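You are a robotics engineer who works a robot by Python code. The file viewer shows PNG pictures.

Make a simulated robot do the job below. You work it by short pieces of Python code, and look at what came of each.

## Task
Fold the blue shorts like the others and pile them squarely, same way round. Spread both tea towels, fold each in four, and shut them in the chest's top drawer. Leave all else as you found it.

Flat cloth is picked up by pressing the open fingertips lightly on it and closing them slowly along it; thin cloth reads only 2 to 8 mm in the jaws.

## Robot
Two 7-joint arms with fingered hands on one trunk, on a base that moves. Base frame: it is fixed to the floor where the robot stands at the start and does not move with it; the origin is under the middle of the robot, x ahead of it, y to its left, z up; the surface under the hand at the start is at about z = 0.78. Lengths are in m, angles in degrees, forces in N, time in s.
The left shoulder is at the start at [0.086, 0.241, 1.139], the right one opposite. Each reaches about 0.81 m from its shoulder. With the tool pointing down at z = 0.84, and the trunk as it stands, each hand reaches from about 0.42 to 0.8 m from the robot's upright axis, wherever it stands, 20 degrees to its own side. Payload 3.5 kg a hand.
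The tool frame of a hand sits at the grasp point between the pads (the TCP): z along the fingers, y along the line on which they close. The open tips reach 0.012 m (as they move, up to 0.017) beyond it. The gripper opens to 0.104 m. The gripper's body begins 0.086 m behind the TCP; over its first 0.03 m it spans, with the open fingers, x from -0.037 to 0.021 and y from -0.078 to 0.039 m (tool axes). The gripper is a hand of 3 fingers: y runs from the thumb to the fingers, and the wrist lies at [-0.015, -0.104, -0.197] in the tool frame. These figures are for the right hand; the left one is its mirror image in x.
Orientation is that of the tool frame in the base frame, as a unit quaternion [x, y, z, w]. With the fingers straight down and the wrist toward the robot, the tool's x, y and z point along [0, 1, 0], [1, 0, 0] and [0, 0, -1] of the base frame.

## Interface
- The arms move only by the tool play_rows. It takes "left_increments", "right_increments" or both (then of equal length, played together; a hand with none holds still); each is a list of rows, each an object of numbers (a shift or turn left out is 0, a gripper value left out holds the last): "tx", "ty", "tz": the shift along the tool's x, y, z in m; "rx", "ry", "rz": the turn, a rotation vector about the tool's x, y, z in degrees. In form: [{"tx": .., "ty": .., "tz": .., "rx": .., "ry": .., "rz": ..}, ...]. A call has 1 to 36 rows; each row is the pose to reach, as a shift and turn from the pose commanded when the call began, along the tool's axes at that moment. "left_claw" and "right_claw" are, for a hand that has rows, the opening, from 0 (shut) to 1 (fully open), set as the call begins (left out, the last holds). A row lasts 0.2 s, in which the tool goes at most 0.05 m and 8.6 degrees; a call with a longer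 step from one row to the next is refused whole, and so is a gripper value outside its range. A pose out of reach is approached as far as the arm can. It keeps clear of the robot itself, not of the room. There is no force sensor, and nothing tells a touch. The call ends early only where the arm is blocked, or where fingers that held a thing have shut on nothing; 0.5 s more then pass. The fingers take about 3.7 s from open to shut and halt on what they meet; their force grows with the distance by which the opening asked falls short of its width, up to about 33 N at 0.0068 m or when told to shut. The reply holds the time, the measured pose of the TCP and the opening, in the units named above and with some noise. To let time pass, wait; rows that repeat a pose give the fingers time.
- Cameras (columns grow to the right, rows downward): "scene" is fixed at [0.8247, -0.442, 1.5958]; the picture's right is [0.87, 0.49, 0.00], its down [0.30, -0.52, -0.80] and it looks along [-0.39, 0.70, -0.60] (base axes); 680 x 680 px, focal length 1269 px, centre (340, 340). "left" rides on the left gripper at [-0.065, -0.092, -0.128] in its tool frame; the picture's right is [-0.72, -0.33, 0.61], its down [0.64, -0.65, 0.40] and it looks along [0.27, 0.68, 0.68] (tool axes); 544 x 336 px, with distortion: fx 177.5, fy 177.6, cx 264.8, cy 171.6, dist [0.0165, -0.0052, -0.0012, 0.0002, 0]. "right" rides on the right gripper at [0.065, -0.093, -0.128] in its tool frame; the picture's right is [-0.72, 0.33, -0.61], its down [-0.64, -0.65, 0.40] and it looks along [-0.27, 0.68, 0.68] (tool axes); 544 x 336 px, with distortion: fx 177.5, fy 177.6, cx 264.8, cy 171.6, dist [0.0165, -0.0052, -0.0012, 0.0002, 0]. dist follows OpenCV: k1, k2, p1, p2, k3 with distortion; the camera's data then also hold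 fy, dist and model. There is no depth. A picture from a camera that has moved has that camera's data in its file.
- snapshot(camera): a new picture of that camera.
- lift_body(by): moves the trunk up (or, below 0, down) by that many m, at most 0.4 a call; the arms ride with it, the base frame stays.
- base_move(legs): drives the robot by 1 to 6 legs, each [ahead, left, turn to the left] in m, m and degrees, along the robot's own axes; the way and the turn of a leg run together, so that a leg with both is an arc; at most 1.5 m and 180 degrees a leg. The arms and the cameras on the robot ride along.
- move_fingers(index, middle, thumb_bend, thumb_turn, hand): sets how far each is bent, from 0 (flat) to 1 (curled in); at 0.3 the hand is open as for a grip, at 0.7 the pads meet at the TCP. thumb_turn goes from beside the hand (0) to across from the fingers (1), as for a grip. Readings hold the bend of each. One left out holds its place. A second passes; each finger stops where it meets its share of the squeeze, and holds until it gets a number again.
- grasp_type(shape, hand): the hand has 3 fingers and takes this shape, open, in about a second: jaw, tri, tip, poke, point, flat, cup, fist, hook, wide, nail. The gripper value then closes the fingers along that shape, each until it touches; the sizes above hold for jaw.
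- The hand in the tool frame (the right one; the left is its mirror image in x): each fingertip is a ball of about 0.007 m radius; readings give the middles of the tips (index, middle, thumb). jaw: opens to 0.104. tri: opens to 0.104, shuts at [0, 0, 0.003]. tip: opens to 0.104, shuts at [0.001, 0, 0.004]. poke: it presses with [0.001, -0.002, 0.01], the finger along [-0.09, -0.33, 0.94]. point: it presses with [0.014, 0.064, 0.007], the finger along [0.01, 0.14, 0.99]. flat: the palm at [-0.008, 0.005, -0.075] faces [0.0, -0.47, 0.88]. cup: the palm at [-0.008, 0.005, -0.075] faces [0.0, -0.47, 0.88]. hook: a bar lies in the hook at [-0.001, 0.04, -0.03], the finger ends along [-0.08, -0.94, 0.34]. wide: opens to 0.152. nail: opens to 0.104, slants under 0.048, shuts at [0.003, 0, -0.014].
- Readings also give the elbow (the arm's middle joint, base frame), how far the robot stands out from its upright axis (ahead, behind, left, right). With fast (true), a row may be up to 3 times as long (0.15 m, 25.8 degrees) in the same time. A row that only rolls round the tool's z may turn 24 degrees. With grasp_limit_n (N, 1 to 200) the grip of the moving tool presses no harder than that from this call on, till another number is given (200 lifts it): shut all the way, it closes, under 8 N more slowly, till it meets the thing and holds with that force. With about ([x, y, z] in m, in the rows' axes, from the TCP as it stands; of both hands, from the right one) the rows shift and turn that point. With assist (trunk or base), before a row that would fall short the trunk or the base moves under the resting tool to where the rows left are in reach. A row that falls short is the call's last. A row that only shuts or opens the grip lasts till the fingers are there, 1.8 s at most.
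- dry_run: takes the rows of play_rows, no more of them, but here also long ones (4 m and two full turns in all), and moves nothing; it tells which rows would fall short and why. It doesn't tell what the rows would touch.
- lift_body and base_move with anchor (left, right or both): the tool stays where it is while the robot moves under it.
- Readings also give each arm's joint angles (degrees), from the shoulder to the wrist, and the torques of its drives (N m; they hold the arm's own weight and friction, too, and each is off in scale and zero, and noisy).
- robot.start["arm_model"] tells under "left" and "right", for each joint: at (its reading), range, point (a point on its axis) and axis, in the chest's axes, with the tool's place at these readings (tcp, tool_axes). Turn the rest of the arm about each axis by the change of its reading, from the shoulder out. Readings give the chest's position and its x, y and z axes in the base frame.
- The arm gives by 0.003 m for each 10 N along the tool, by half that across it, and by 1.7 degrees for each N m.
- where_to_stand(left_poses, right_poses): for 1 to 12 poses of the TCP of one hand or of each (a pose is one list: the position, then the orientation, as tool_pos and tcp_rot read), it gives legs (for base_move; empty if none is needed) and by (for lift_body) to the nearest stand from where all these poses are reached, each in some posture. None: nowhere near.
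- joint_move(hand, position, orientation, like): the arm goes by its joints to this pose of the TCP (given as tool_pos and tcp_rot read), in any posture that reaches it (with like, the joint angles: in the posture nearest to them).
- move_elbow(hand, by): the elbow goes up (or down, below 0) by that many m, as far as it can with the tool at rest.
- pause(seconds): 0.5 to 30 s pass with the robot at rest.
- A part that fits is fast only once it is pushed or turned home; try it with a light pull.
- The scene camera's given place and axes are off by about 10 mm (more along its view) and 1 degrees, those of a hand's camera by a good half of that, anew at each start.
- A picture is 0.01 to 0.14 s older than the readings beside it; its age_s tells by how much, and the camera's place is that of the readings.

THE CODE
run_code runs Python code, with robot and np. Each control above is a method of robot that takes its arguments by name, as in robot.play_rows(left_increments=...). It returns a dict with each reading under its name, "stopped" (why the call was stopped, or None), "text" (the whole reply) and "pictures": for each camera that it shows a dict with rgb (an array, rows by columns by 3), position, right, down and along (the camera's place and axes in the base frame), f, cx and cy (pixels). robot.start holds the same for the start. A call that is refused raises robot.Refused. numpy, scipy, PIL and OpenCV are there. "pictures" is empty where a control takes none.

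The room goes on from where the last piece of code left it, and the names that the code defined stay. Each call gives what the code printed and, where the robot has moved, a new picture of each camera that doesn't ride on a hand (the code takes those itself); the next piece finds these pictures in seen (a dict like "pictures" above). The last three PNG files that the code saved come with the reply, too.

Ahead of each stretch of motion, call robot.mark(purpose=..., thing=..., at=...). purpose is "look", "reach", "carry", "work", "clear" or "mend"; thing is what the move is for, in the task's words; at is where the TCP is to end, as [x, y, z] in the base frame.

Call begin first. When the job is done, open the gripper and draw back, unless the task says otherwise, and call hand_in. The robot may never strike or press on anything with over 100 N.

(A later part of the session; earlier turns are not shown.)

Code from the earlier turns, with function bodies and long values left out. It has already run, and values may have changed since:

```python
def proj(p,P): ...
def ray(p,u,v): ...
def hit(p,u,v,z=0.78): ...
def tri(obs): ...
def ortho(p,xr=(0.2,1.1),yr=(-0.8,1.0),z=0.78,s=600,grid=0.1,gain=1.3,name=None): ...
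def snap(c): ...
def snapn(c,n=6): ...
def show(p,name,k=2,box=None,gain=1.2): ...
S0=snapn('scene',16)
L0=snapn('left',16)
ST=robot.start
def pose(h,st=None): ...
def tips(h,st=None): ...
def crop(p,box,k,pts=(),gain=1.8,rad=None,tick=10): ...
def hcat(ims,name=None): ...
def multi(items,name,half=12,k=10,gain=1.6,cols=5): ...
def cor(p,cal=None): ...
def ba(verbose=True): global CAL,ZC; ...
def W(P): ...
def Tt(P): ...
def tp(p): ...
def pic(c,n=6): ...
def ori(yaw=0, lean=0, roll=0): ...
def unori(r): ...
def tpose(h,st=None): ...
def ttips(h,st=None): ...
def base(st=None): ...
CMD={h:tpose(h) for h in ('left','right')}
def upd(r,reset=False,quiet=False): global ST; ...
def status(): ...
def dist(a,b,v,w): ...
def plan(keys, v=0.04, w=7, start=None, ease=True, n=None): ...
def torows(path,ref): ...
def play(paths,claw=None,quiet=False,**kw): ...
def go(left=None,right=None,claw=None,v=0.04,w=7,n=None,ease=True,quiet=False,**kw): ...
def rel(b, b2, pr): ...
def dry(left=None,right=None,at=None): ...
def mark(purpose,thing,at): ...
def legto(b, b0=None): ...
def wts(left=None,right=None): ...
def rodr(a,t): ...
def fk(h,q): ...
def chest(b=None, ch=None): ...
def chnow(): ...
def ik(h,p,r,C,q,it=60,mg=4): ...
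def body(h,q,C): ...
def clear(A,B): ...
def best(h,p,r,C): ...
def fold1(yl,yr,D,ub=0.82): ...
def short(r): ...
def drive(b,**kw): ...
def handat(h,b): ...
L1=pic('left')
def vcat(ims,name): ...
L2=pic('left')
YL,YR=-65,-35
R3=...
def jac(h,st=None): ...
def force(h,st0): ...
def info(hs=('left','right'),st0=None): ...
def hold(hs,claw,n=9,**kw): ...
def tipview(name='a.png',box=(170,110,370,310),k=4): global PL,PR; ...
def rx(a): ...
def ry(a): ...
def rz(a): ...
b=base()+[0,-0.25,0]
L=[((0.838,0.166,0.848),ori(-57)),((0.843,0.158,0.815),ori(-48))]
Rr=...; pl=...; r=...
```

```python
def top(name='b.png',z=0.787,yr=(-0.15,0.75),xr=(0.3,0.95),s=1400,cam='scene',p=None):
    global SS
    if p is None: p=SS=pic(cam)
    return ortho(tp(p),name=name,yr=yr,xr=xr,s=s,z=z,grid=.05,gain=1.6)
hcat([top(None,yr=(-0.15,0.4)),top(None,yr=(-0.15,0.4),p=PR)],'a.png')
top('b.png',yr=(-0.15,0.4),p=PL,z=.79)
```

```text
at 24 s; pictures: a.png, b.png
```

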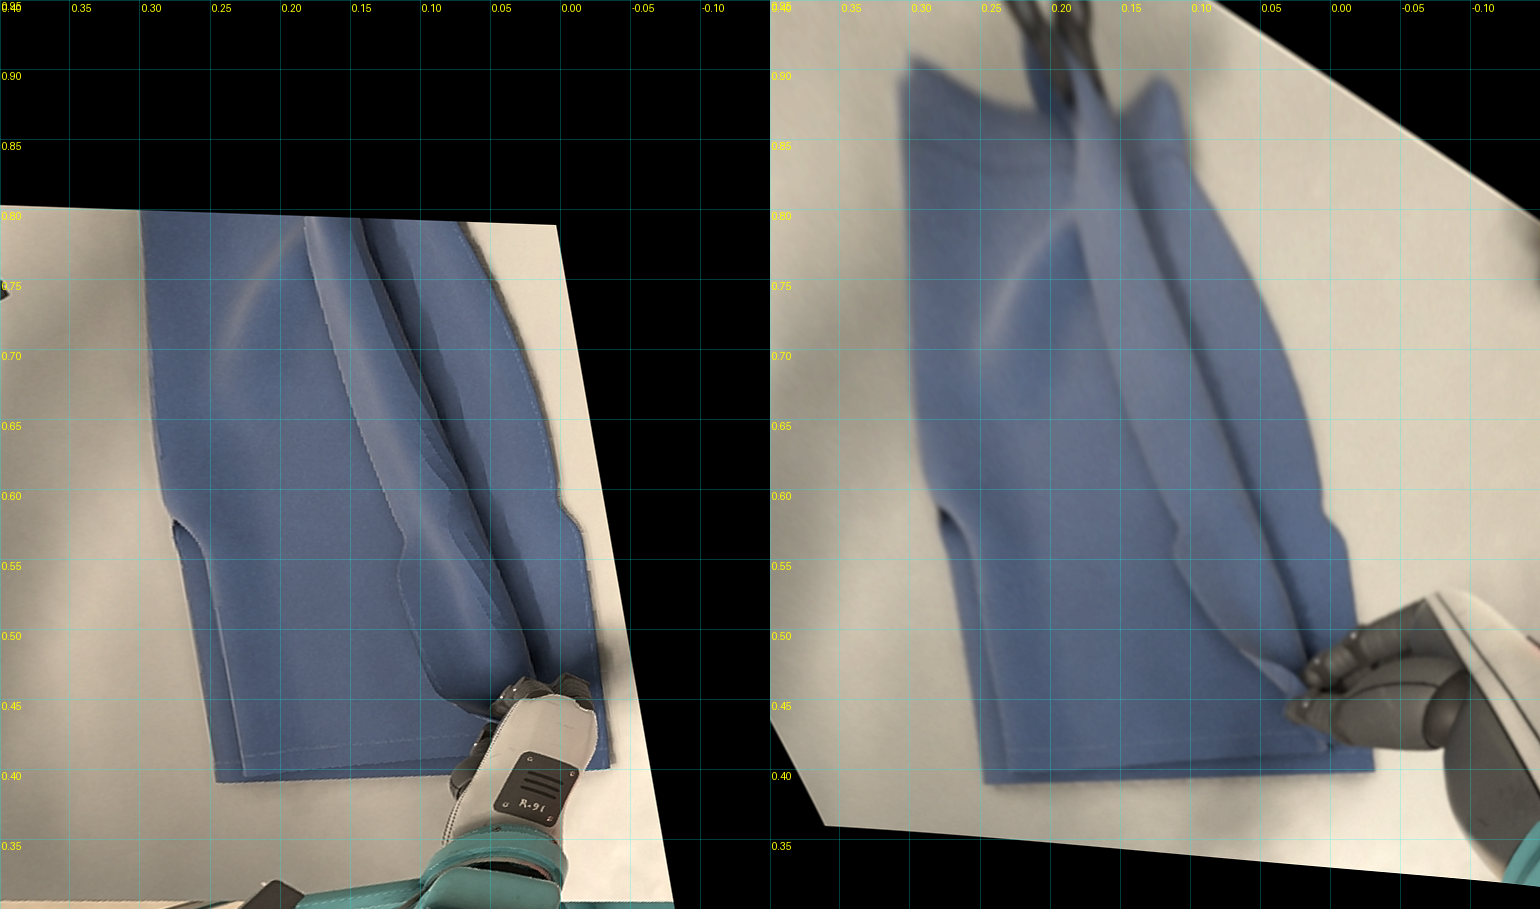

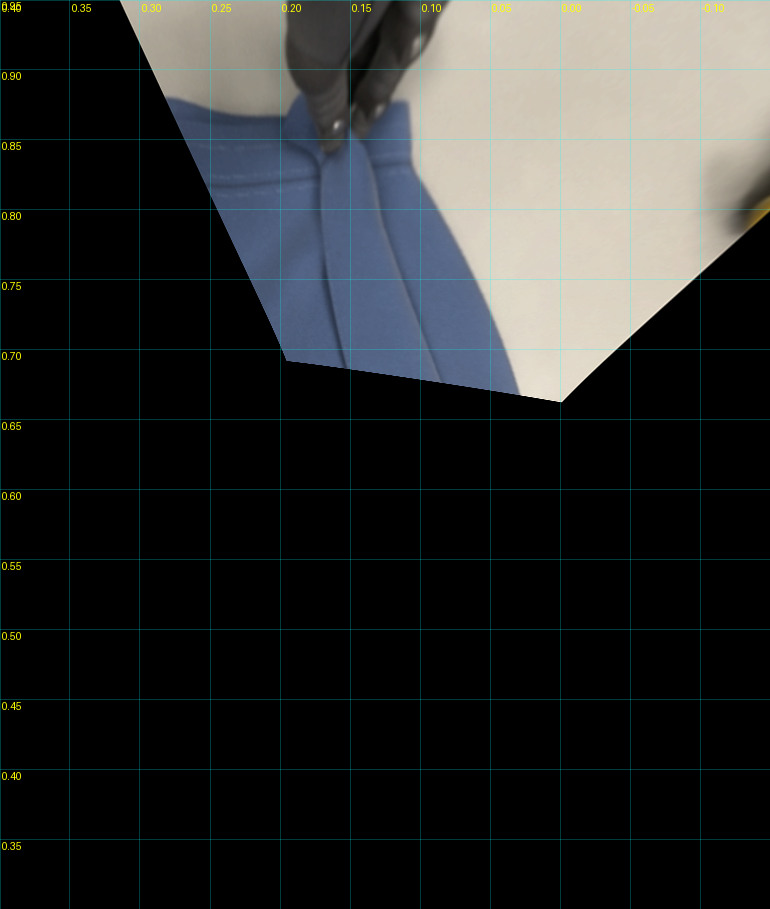

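```python
mark('clear','blue shorts',(0.80,0.20,0.90))
pl,rl=CMD['left'];pr_,rr=CMD['right']
P={'left':[(pl,rl)]*4+plan({'left':[(pl+[-.003,.003,.035],rl,0.02),((0.80,0.20,0.90),ori(-42))]},v=0.03)['left']}
n=len(P['left'])
P['right']=[(pr_,rr)]*5+plan({'right':[(pr_+[-0.013,0.009,0.002],rr)]},n=n-5)['right']
play(P,claw={'left':.4})
tipview(box=(100,0,544,336),k=2)
```

```text
left [0.7999 0.1995 0.9001] [-42.1  -0.1  -0.1] err mm [-0.1 -0.5  0.1] w 0.042 tipz [0.8964 0.8956 0.8969] elb [0.58 0.51 1.02]
right [0.4265 0.0201 0.826 ] [-47.7 -34.2  39. ] err mm [ 0.5 -0.9  0. ] w 0.0005 tipz [0.8216 0.8098 0.8243] elb [0.08 0.02 1.03]
t 27.7 base [  0.0658   0.4695 -52.7   ] chest [0.1049 0.4177 1.1435]
at 28 s; pictures: scene, a.png
```

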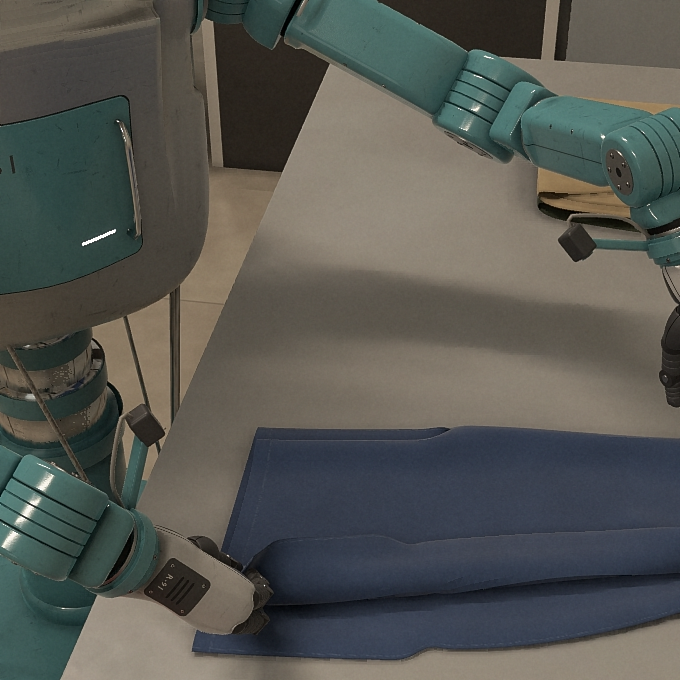

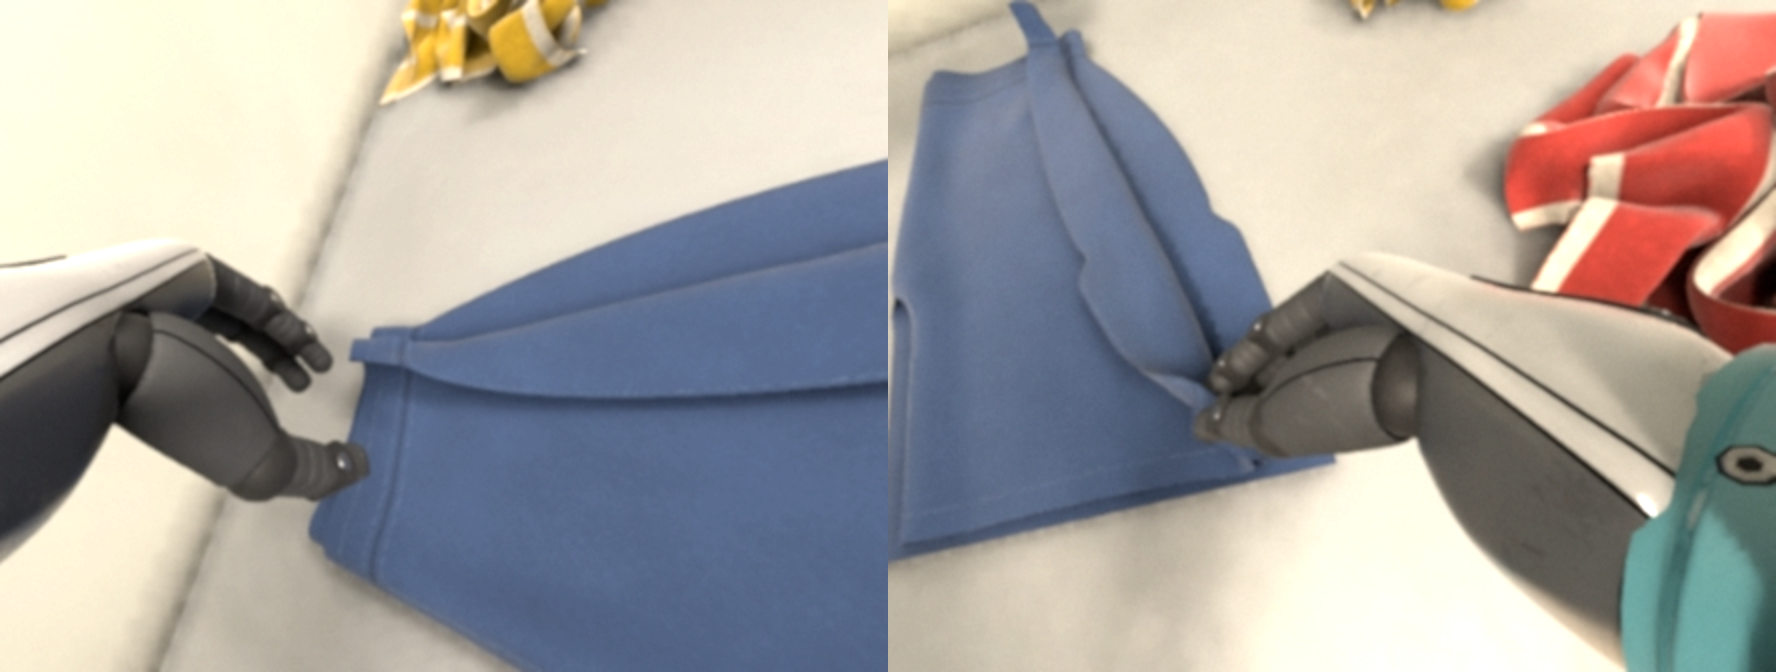

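```python
mark('clear','blue shorts',(0.44,-0.03,0.90))
pr_,rr=CMD['right']
P={'right':[(pr_,rr)]*3+plan({'right':[(pr_+[0,-0.025,.018],rr,0.02),((0.44,-0.035,0.90),rx(15)*ori(-30))]},v=0.03)['right']}
play(P,claw={'right':.4})
tipview(box=(100,0,544,336),k=2)
```

```text
left [0.7999 0.1996 0.8999] [-42.1  -0.1  -0.1] err mm [-0.1 -0.4 -0.1] w 0.042 tipz [0.8962 0.8954 0.8967] elb [0.58 0.51 1.02]
right [ 0.4398 -0.0354  0.9   ] [-31.1  -7.6  12.9] err mm [-0.2 -0.4  0. ] w 0.0413 tipz [0.8934 0.8895 0.9014] elb [ 0.06 -0.01  1.09]
t 31.2 base [  0.0658   0.4695 -52.7   ] chest [0.1048 0.4178 1.1435]
at 31 s; pictures: scene, a.png
```

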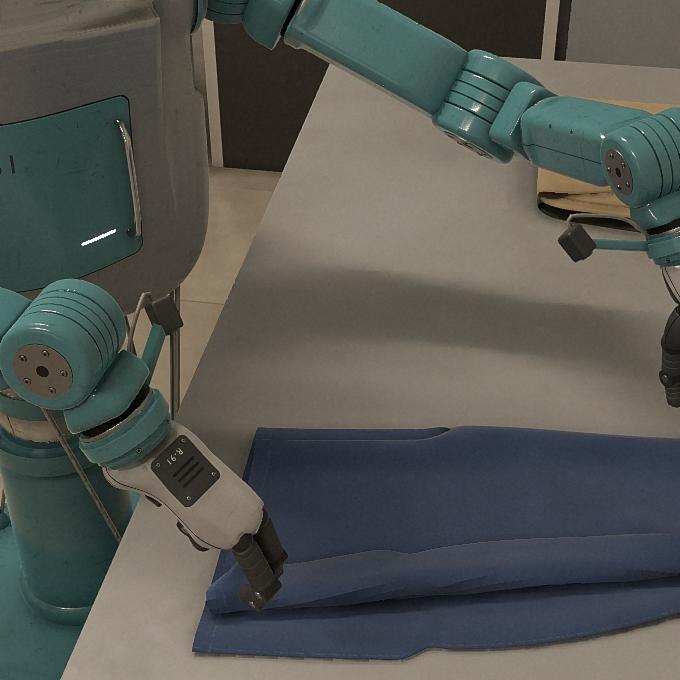

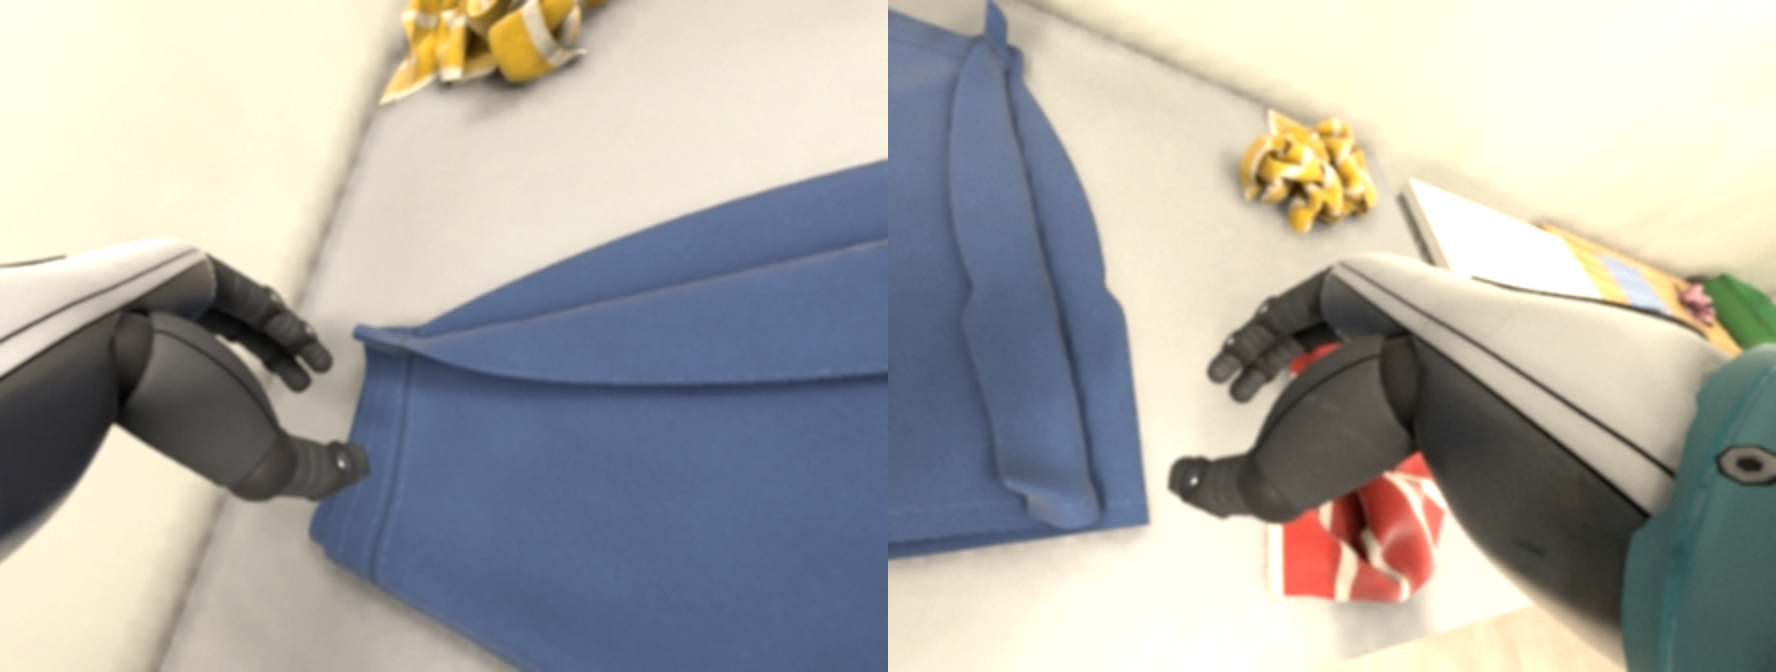

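```python
SS=pic('scene')
print(tri([(tp(SS),413,553),(tp(PR),142,144)]))
hcat([top(None,yr=(-0.15,0.4),z=.805,p=SS),top(None,yr=(-0.15,0.4),p=PR,z=.805)],'a.png')
crop(SS,(180,500,680,680),3,gain=2.2,tick=20).save('b.png')
```

```text
(array([0.5642, 0.0992, 0.7896]), [array([-0.8,  0.9]), array([-0.5, -0.6])])
at 31 s; pictures: a.png, b.png
```

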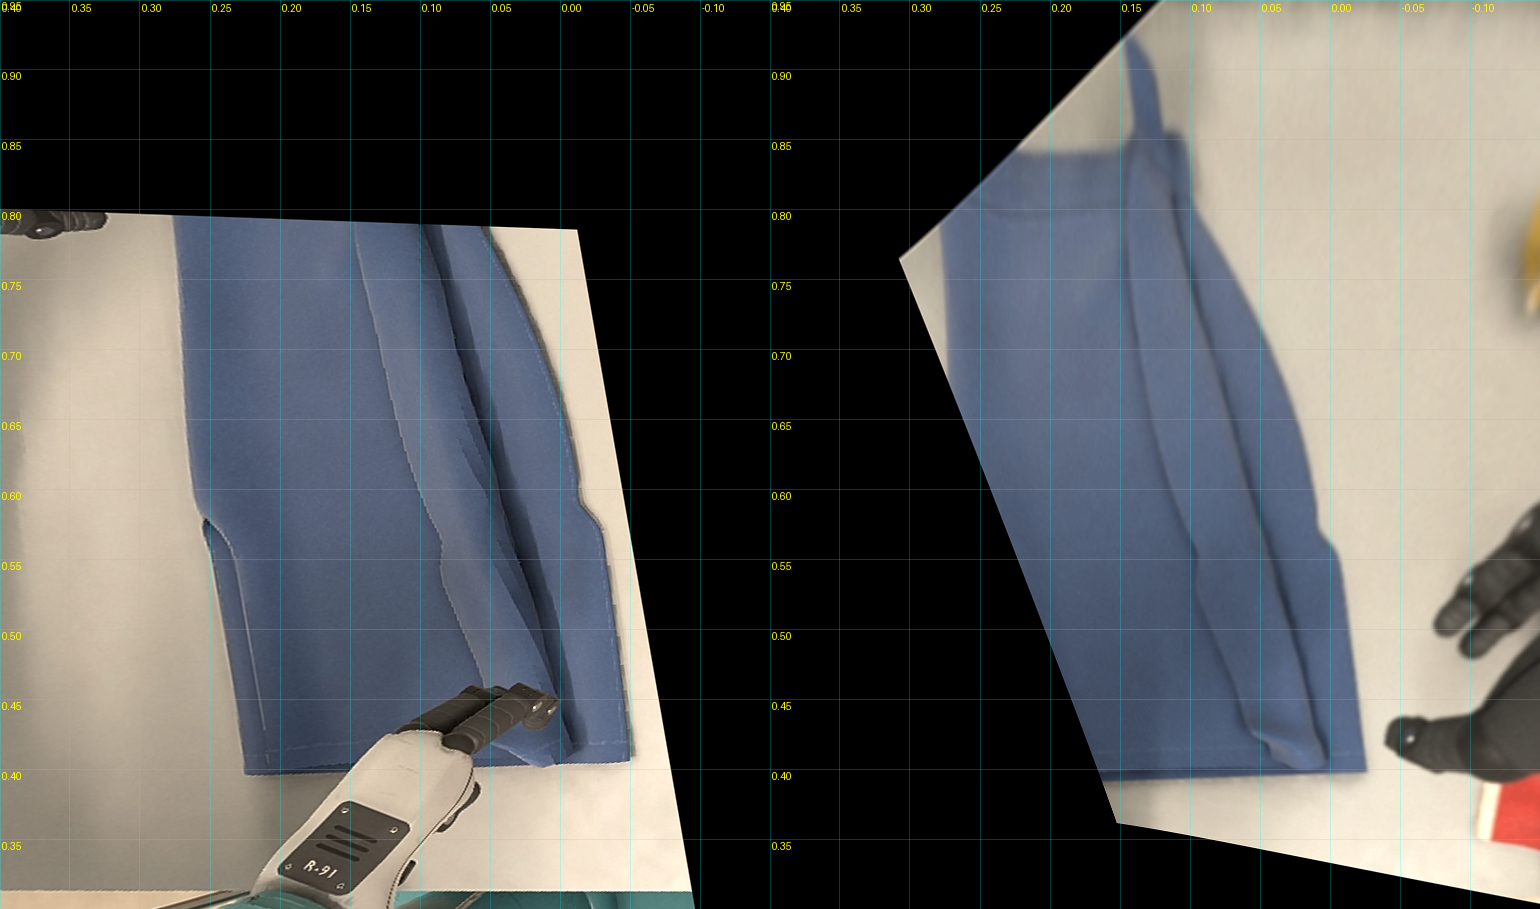

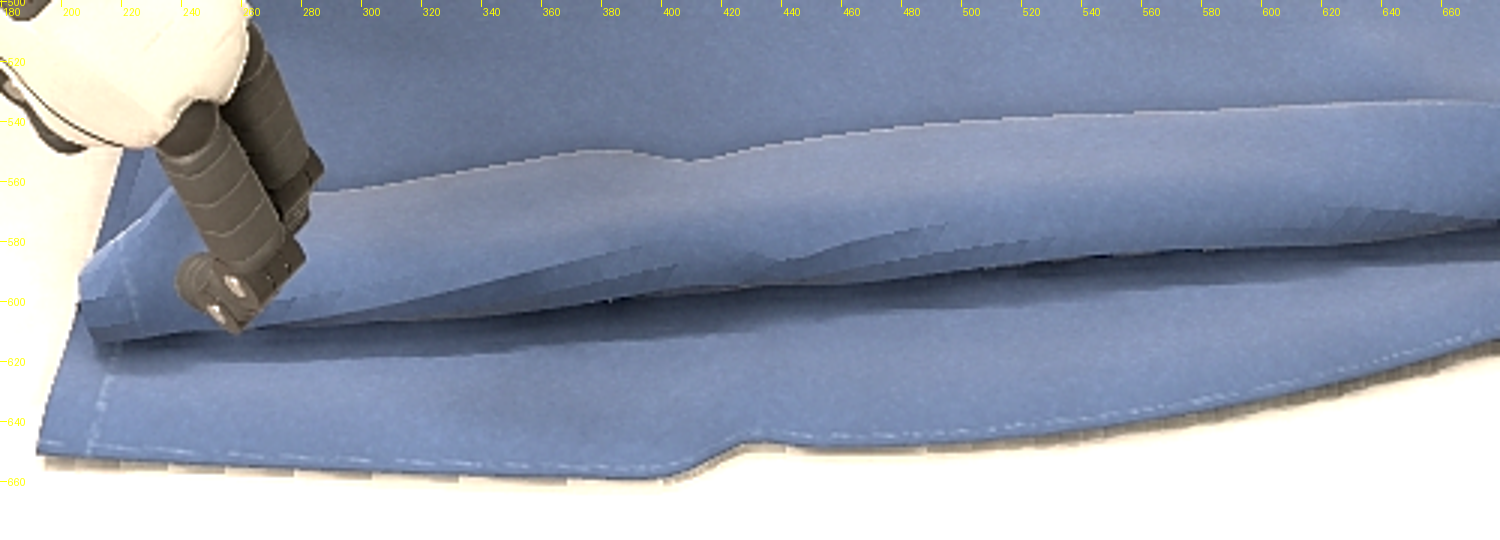

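```python
print(tp(PL)['position'],tp(PR)['position'])
hcat([top(None,yr=(-0.05,0.3),xr=(0.55,0.95),s=1400,z=z,p=p) for z in (0.79,) for p in (PL,PR,SS)],'a.png')
hcat([top(None,yr=(-0.05,0.3),xr=(0.55,0.95),s=1400,z=z,p=p) for z in (0.81,) for p in (PL,PR,SS)],'b.png')
```

```text
[0.6836 0.2151 1.0232] [0.3945 0.0312 1.0499]
at 31 s; pictures: a.png, b.png
```

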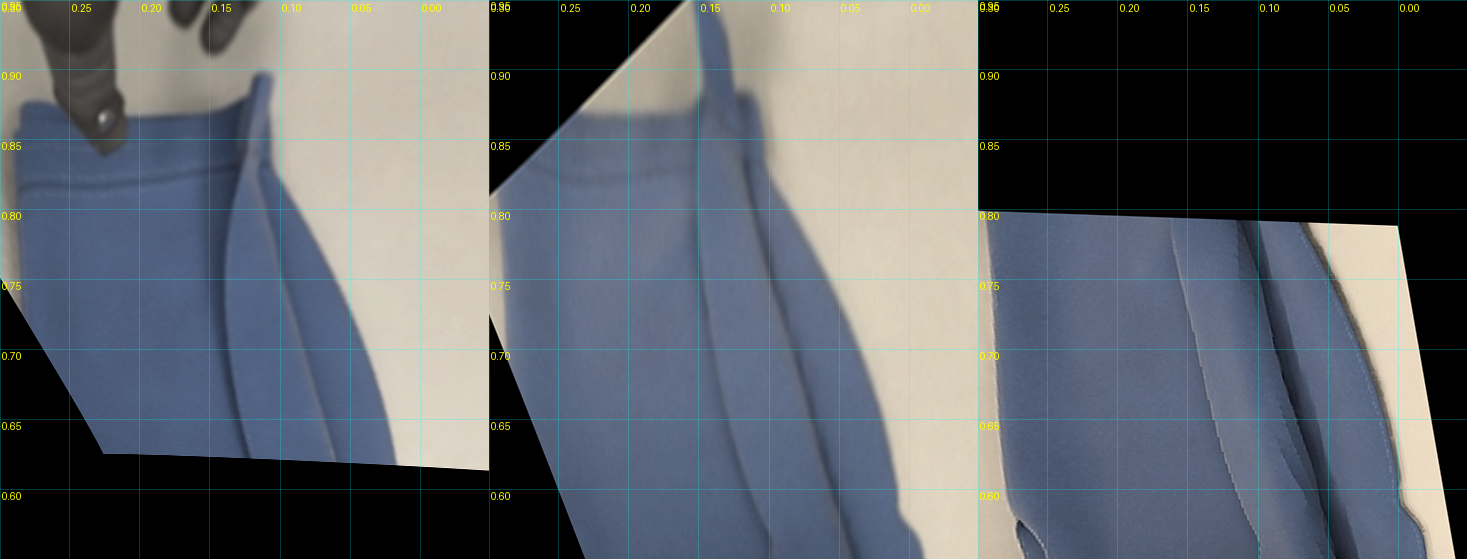

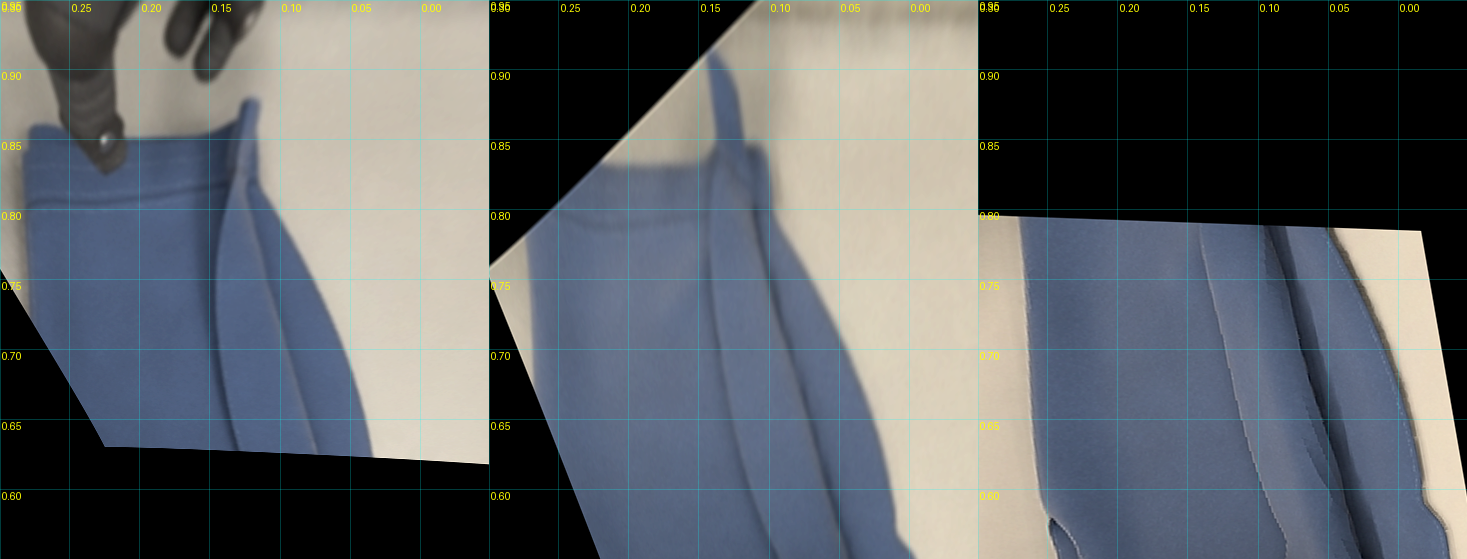

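```python
o=ori(-42)
L=[((0.78,0.205,0.815),o),((0.775,0.17,0.804),o,0.02),((0.76,0.10,0.805),o,0.02),((0.68,0.045,0.806),o,0.025),((0.60,0.005,0.812),o,0.025),((0.575,-0.01,0.86),o,0.025)]
pl=plan({'left':L},v=0.03);n=len(pl['left'])
pr_=plan({'right':[((0.29,-0.09,0.95),ori(-50))]},n=10)['right'];pl['right']=pr_+[pr_[-1]]*(n-10)
r=dry(pl['left'],pl['right']);print(short(r),n)
C=chest();ql,_=ik('left',*pl['left'][-1],C,ST['left_joint angles']);qr,_=ik('right',*pl['right'][-1],C,ST['right_joint angles']);print(clear(body('left',ql,C),body('right',qr,C)))
if short(r)=='OK':
    mark('mend','blue shorts',L[-1][0]);play(pl)
    tipview(box=(100,0,544,336),k=2)
```

```text
OK 20
0.13524456653446865
left [ 0.5744 -0.0103  0.8606] [-42.1  -0.1  -0.1] err mm [-0.6 -0.3  0.6] w 0.042 tipz [0.8569 0.8561 0.8574] elb [0.48 0.34 1.  ]
right [ 0.2896 -0.0904  0.95  ] [-50.1  -0.1  -0.1] err mm [-0.4 -0.4  0. ] w 0.041 tipz [0.9455 0.9454 0.9477] elb [-0.07 -0.05  1.12]
t 35.7 base [  0.0658   0.4695 -52.7   ] chest [0.1046 0.418  1.144 ]
at 36 s; pictures: scene, a.png
```

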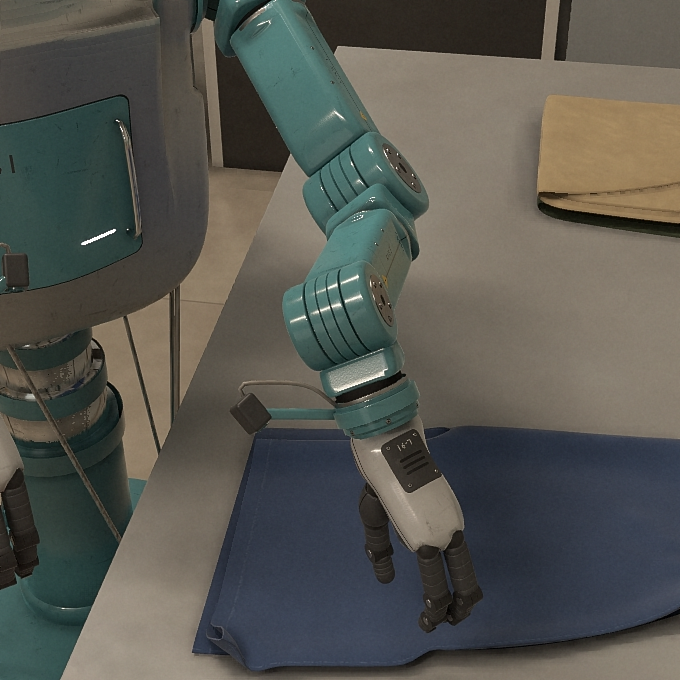

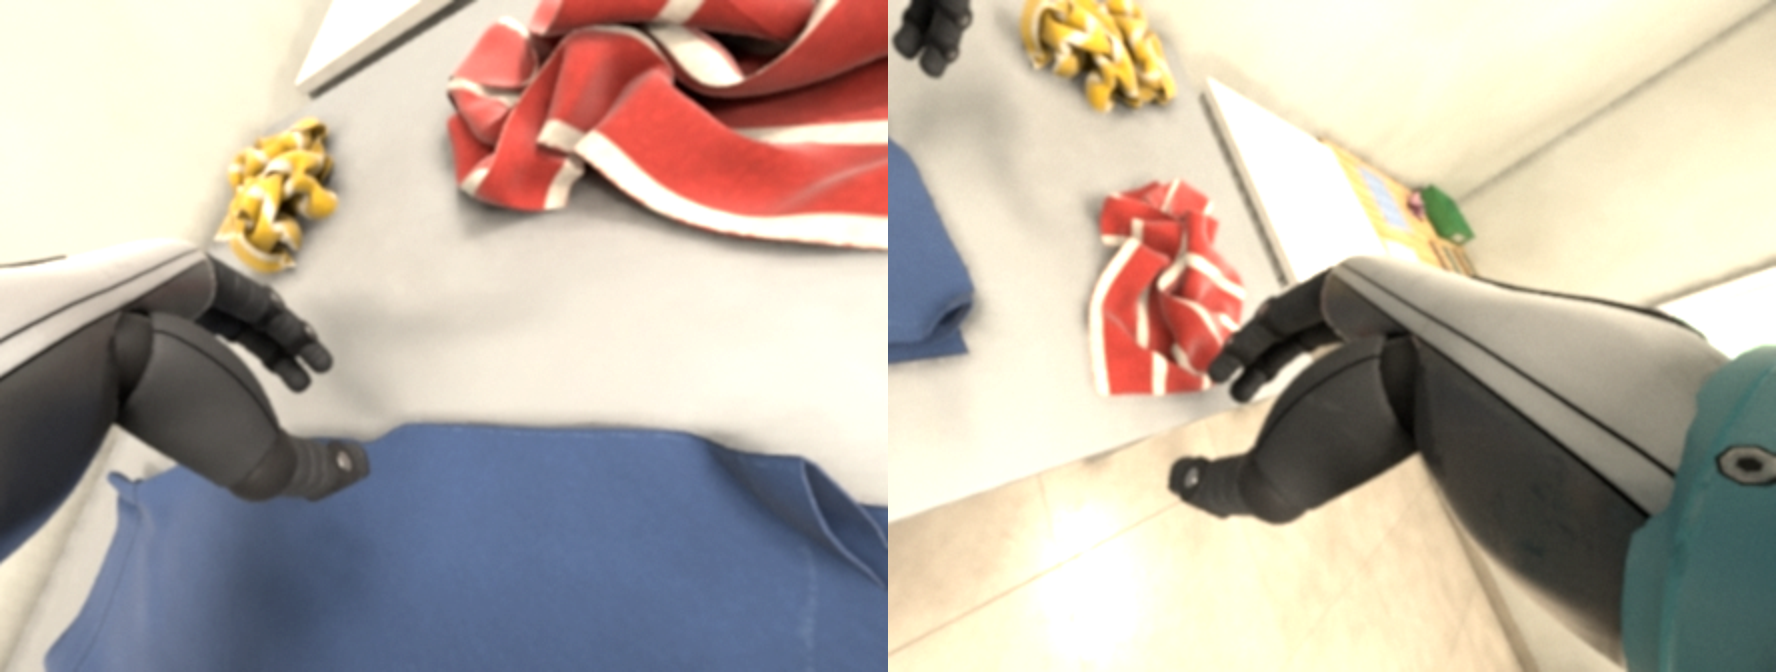

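```python
SS=pic('scene')
hcat([top(None,yr=(-0.15,0.35),z=.784,p=p,s=1100) for p in (SS,PL,PR)],'a.png')
hcat([crop(SS,(185,600,285,680),7,gain=2.4),crop(PL,(430,190,544,310),6,gain=2),crop(PR,(100,130,160,190),8,gain=2)],'b.png')
```

```text
at 36 s; pictures: a.png, b.png
```

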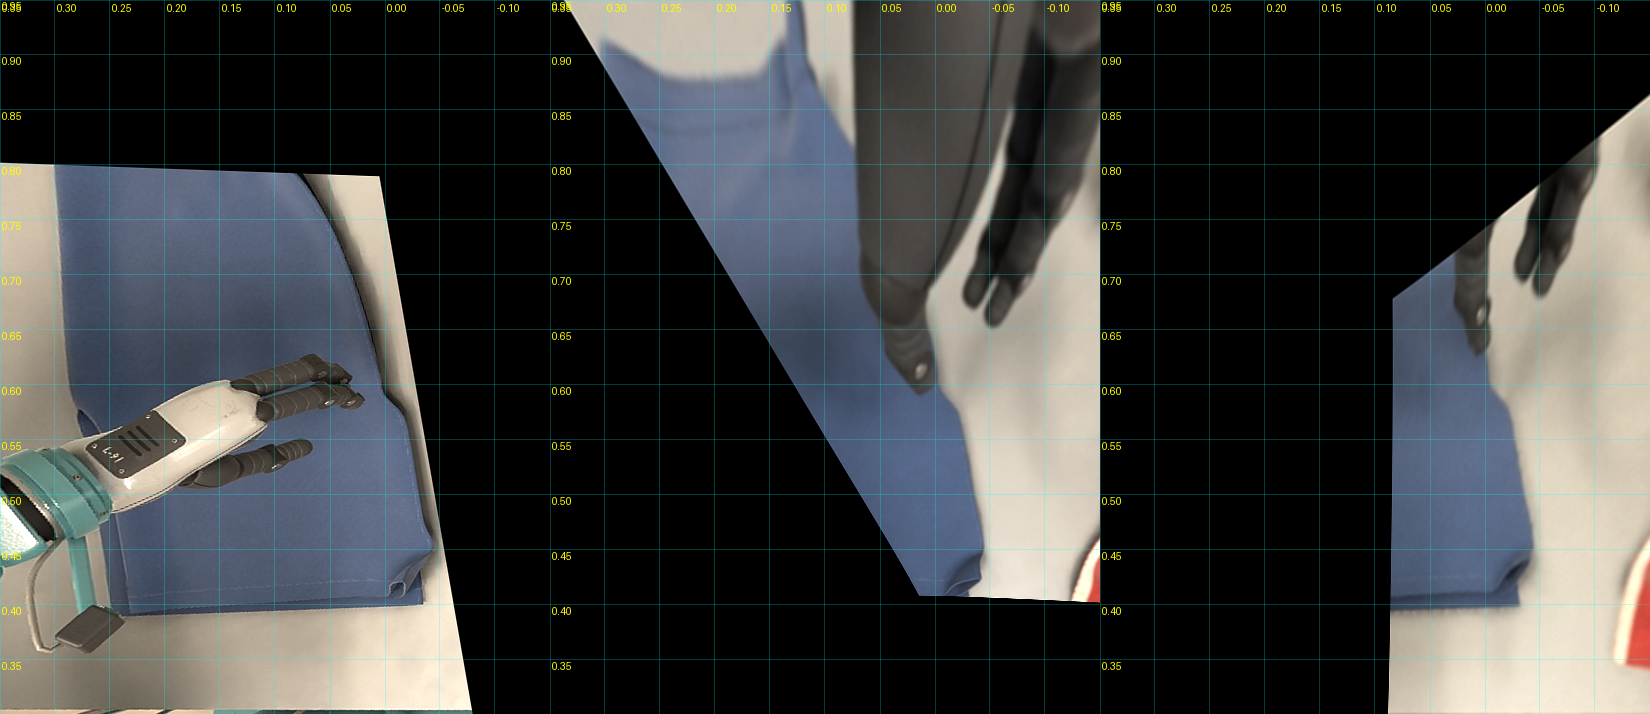

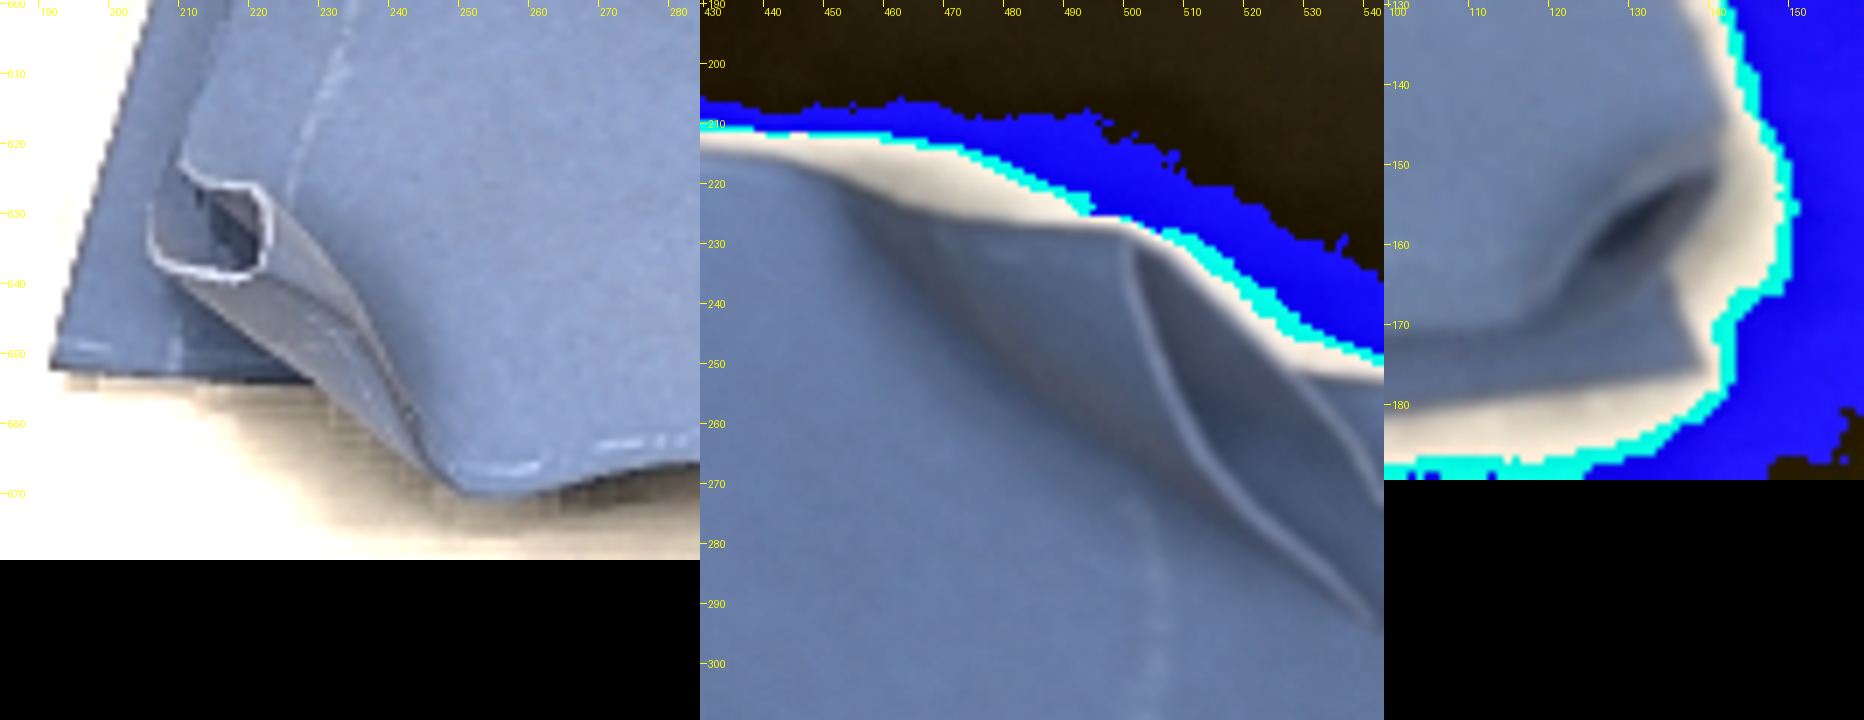

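```python
hcat([top(None,yr=(0.62,1.08),xr=(0.58,0.98),z=.803,p=p,s=1600) for p in (S0,L2)],'a.png')
hcat([top(None,yr=(0.62,1.08),xr=(0.58,0.98),z=.803,p=p,s=1600) for p in (L0,L1)],'b.png')
hcat([crop(L2,(160,200,330,336),6,gain=1.5),crop(R3,(60,0,170,40),6,gain=2.5)],'c.png')
```

```text
at 36 s; pictures: a.png, b.png, c.png
```

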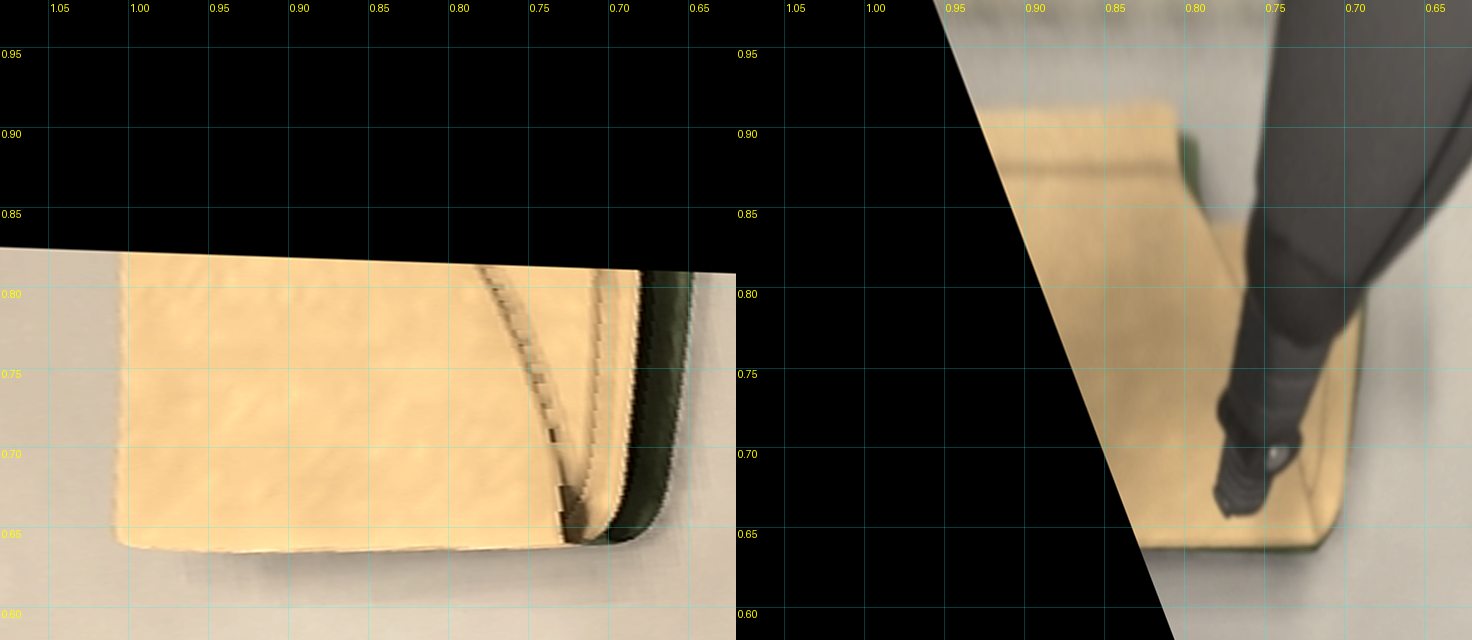

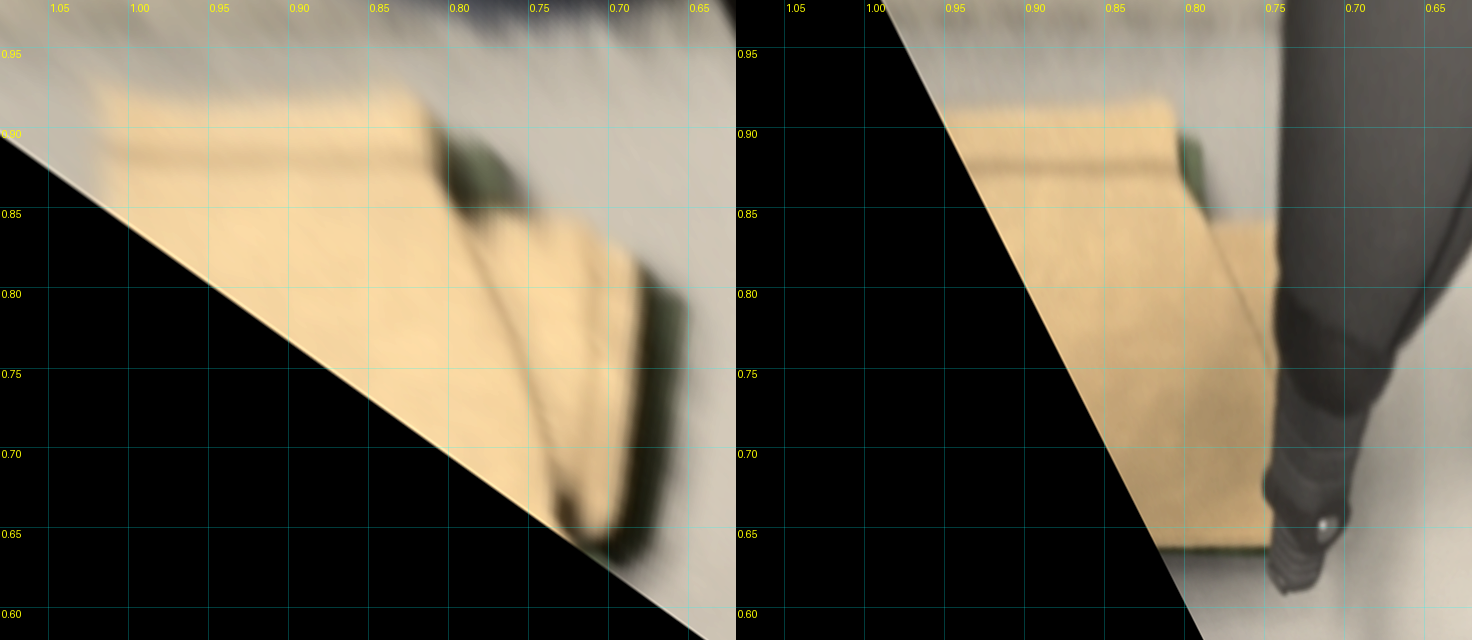

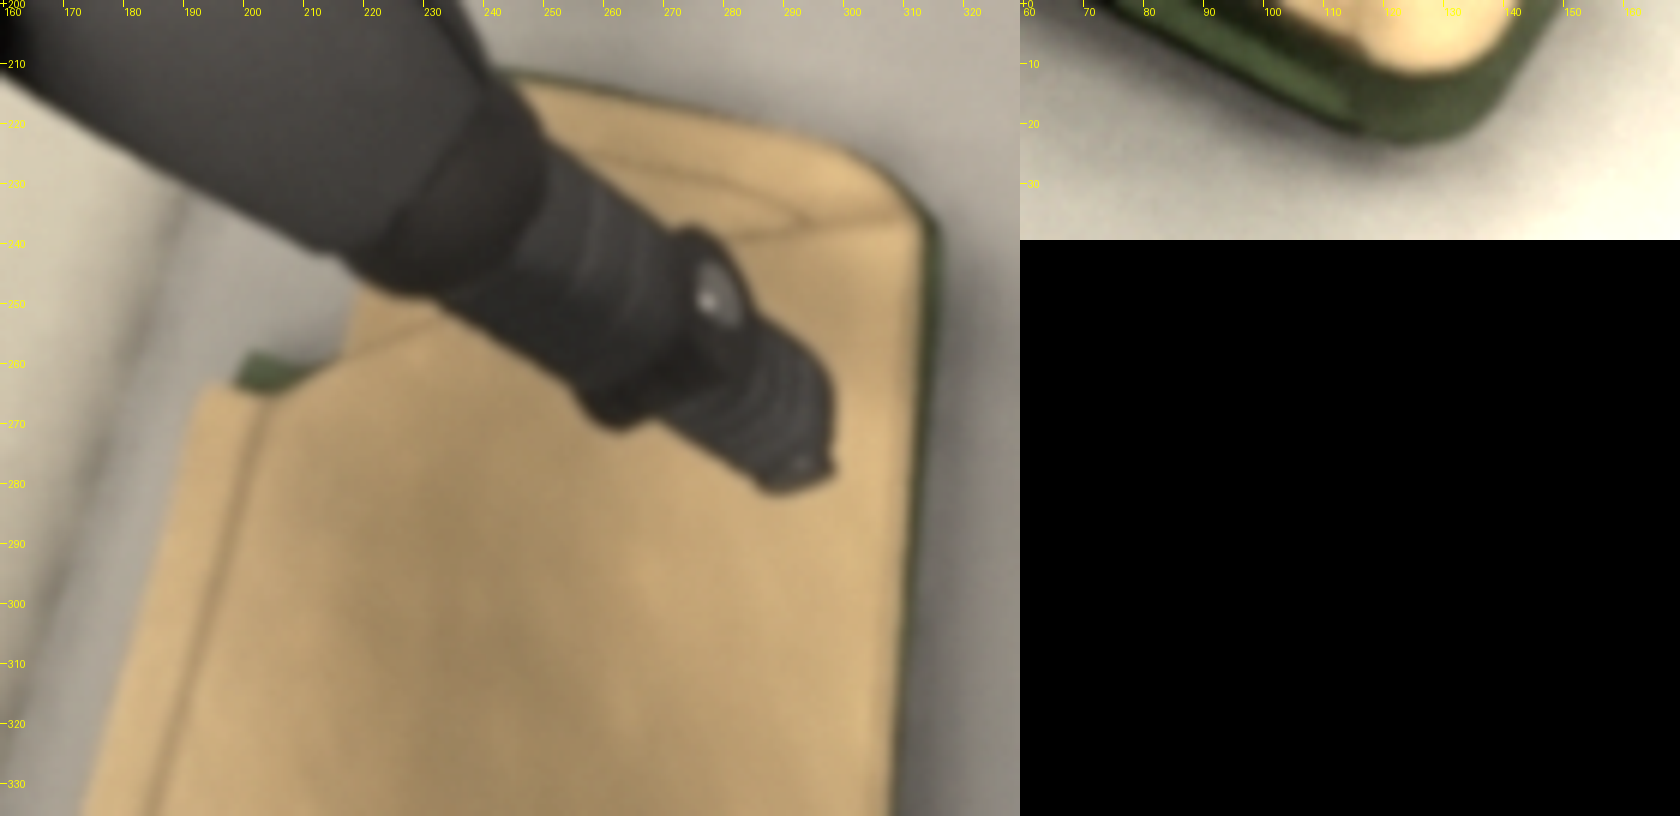

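```python
def crop(p,box,k,pts=(),gain=1.8,rad=None,tick=10,_c=crop): return _c(p,box,k,pts,float(gain),rad,tick)
o=ori(-45);f=np.array([-.02,.02,0])
Rr=[((0.40,0.01,0.89),o),(f+(0.462,0.017,0.812),o),(f+(0.445,0.0,0.800),o,0.015),(f+(0.40,-0.045,0.797),o,0.015),(f+(0.382,-0.063,0.803),o,0.015),((0.37,-0.06,0.88),o)]
pl=plan({'right':Rr},v=0.035);n=len(pl['right'])
p2=plan({'left':[((0.64,0.17,0.90),ori(-50))]},n=7)['left'];pl['left']=p2+[p2[-1]]*(n-7)
r=dry(pl['left'],pl['right']);print(short(r),n)
def minclear(pl,b=None):
    C=chest(b);q={h:ST[h+'_joint angles'] for h in ('left','right')};out=[];n=len(next(iter(pl.values())))
    for i in range(n):
        for h in pl: q[h],e=ik(h,*pl[h][i],C,q[h],mg=1)
        out.append(clear(body('left',q['left'],C),body('right',q['right'],C)))
    return round(min(out),3)
print(minclear(pl))
if short(r)=='OK' and minclear(pl)>0.02:
    mark('mend','blue shorts',Rr[-1][0]);play(pl)
    tipview(box=(100,0,544,336),k=2)
```

```text
OK 19
0.094
left [0.6401 0.1696 0.9002] [-50.   -0.1   0.1] err mm [ 0.1 -0.4  0.2] w 0.042 tipz [0.8964 0.8957 0.8971] elb [0.56 0.51 0.98]
right [ 0.3699 -0.0599  0.8801] [-45.4   0.1   0.2] err mm [-0.1  0.1  0.1] w 0.041 tipz [0.8757 0.8755 0.8777] elb [ 0.01 -0.03  1.1 ]
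t 39.9 base [  0.0658   0.4695 -52.7   ] chest [0.1048 0.4179 1.1436]
at 40 s; pictures: scene, a.png
```

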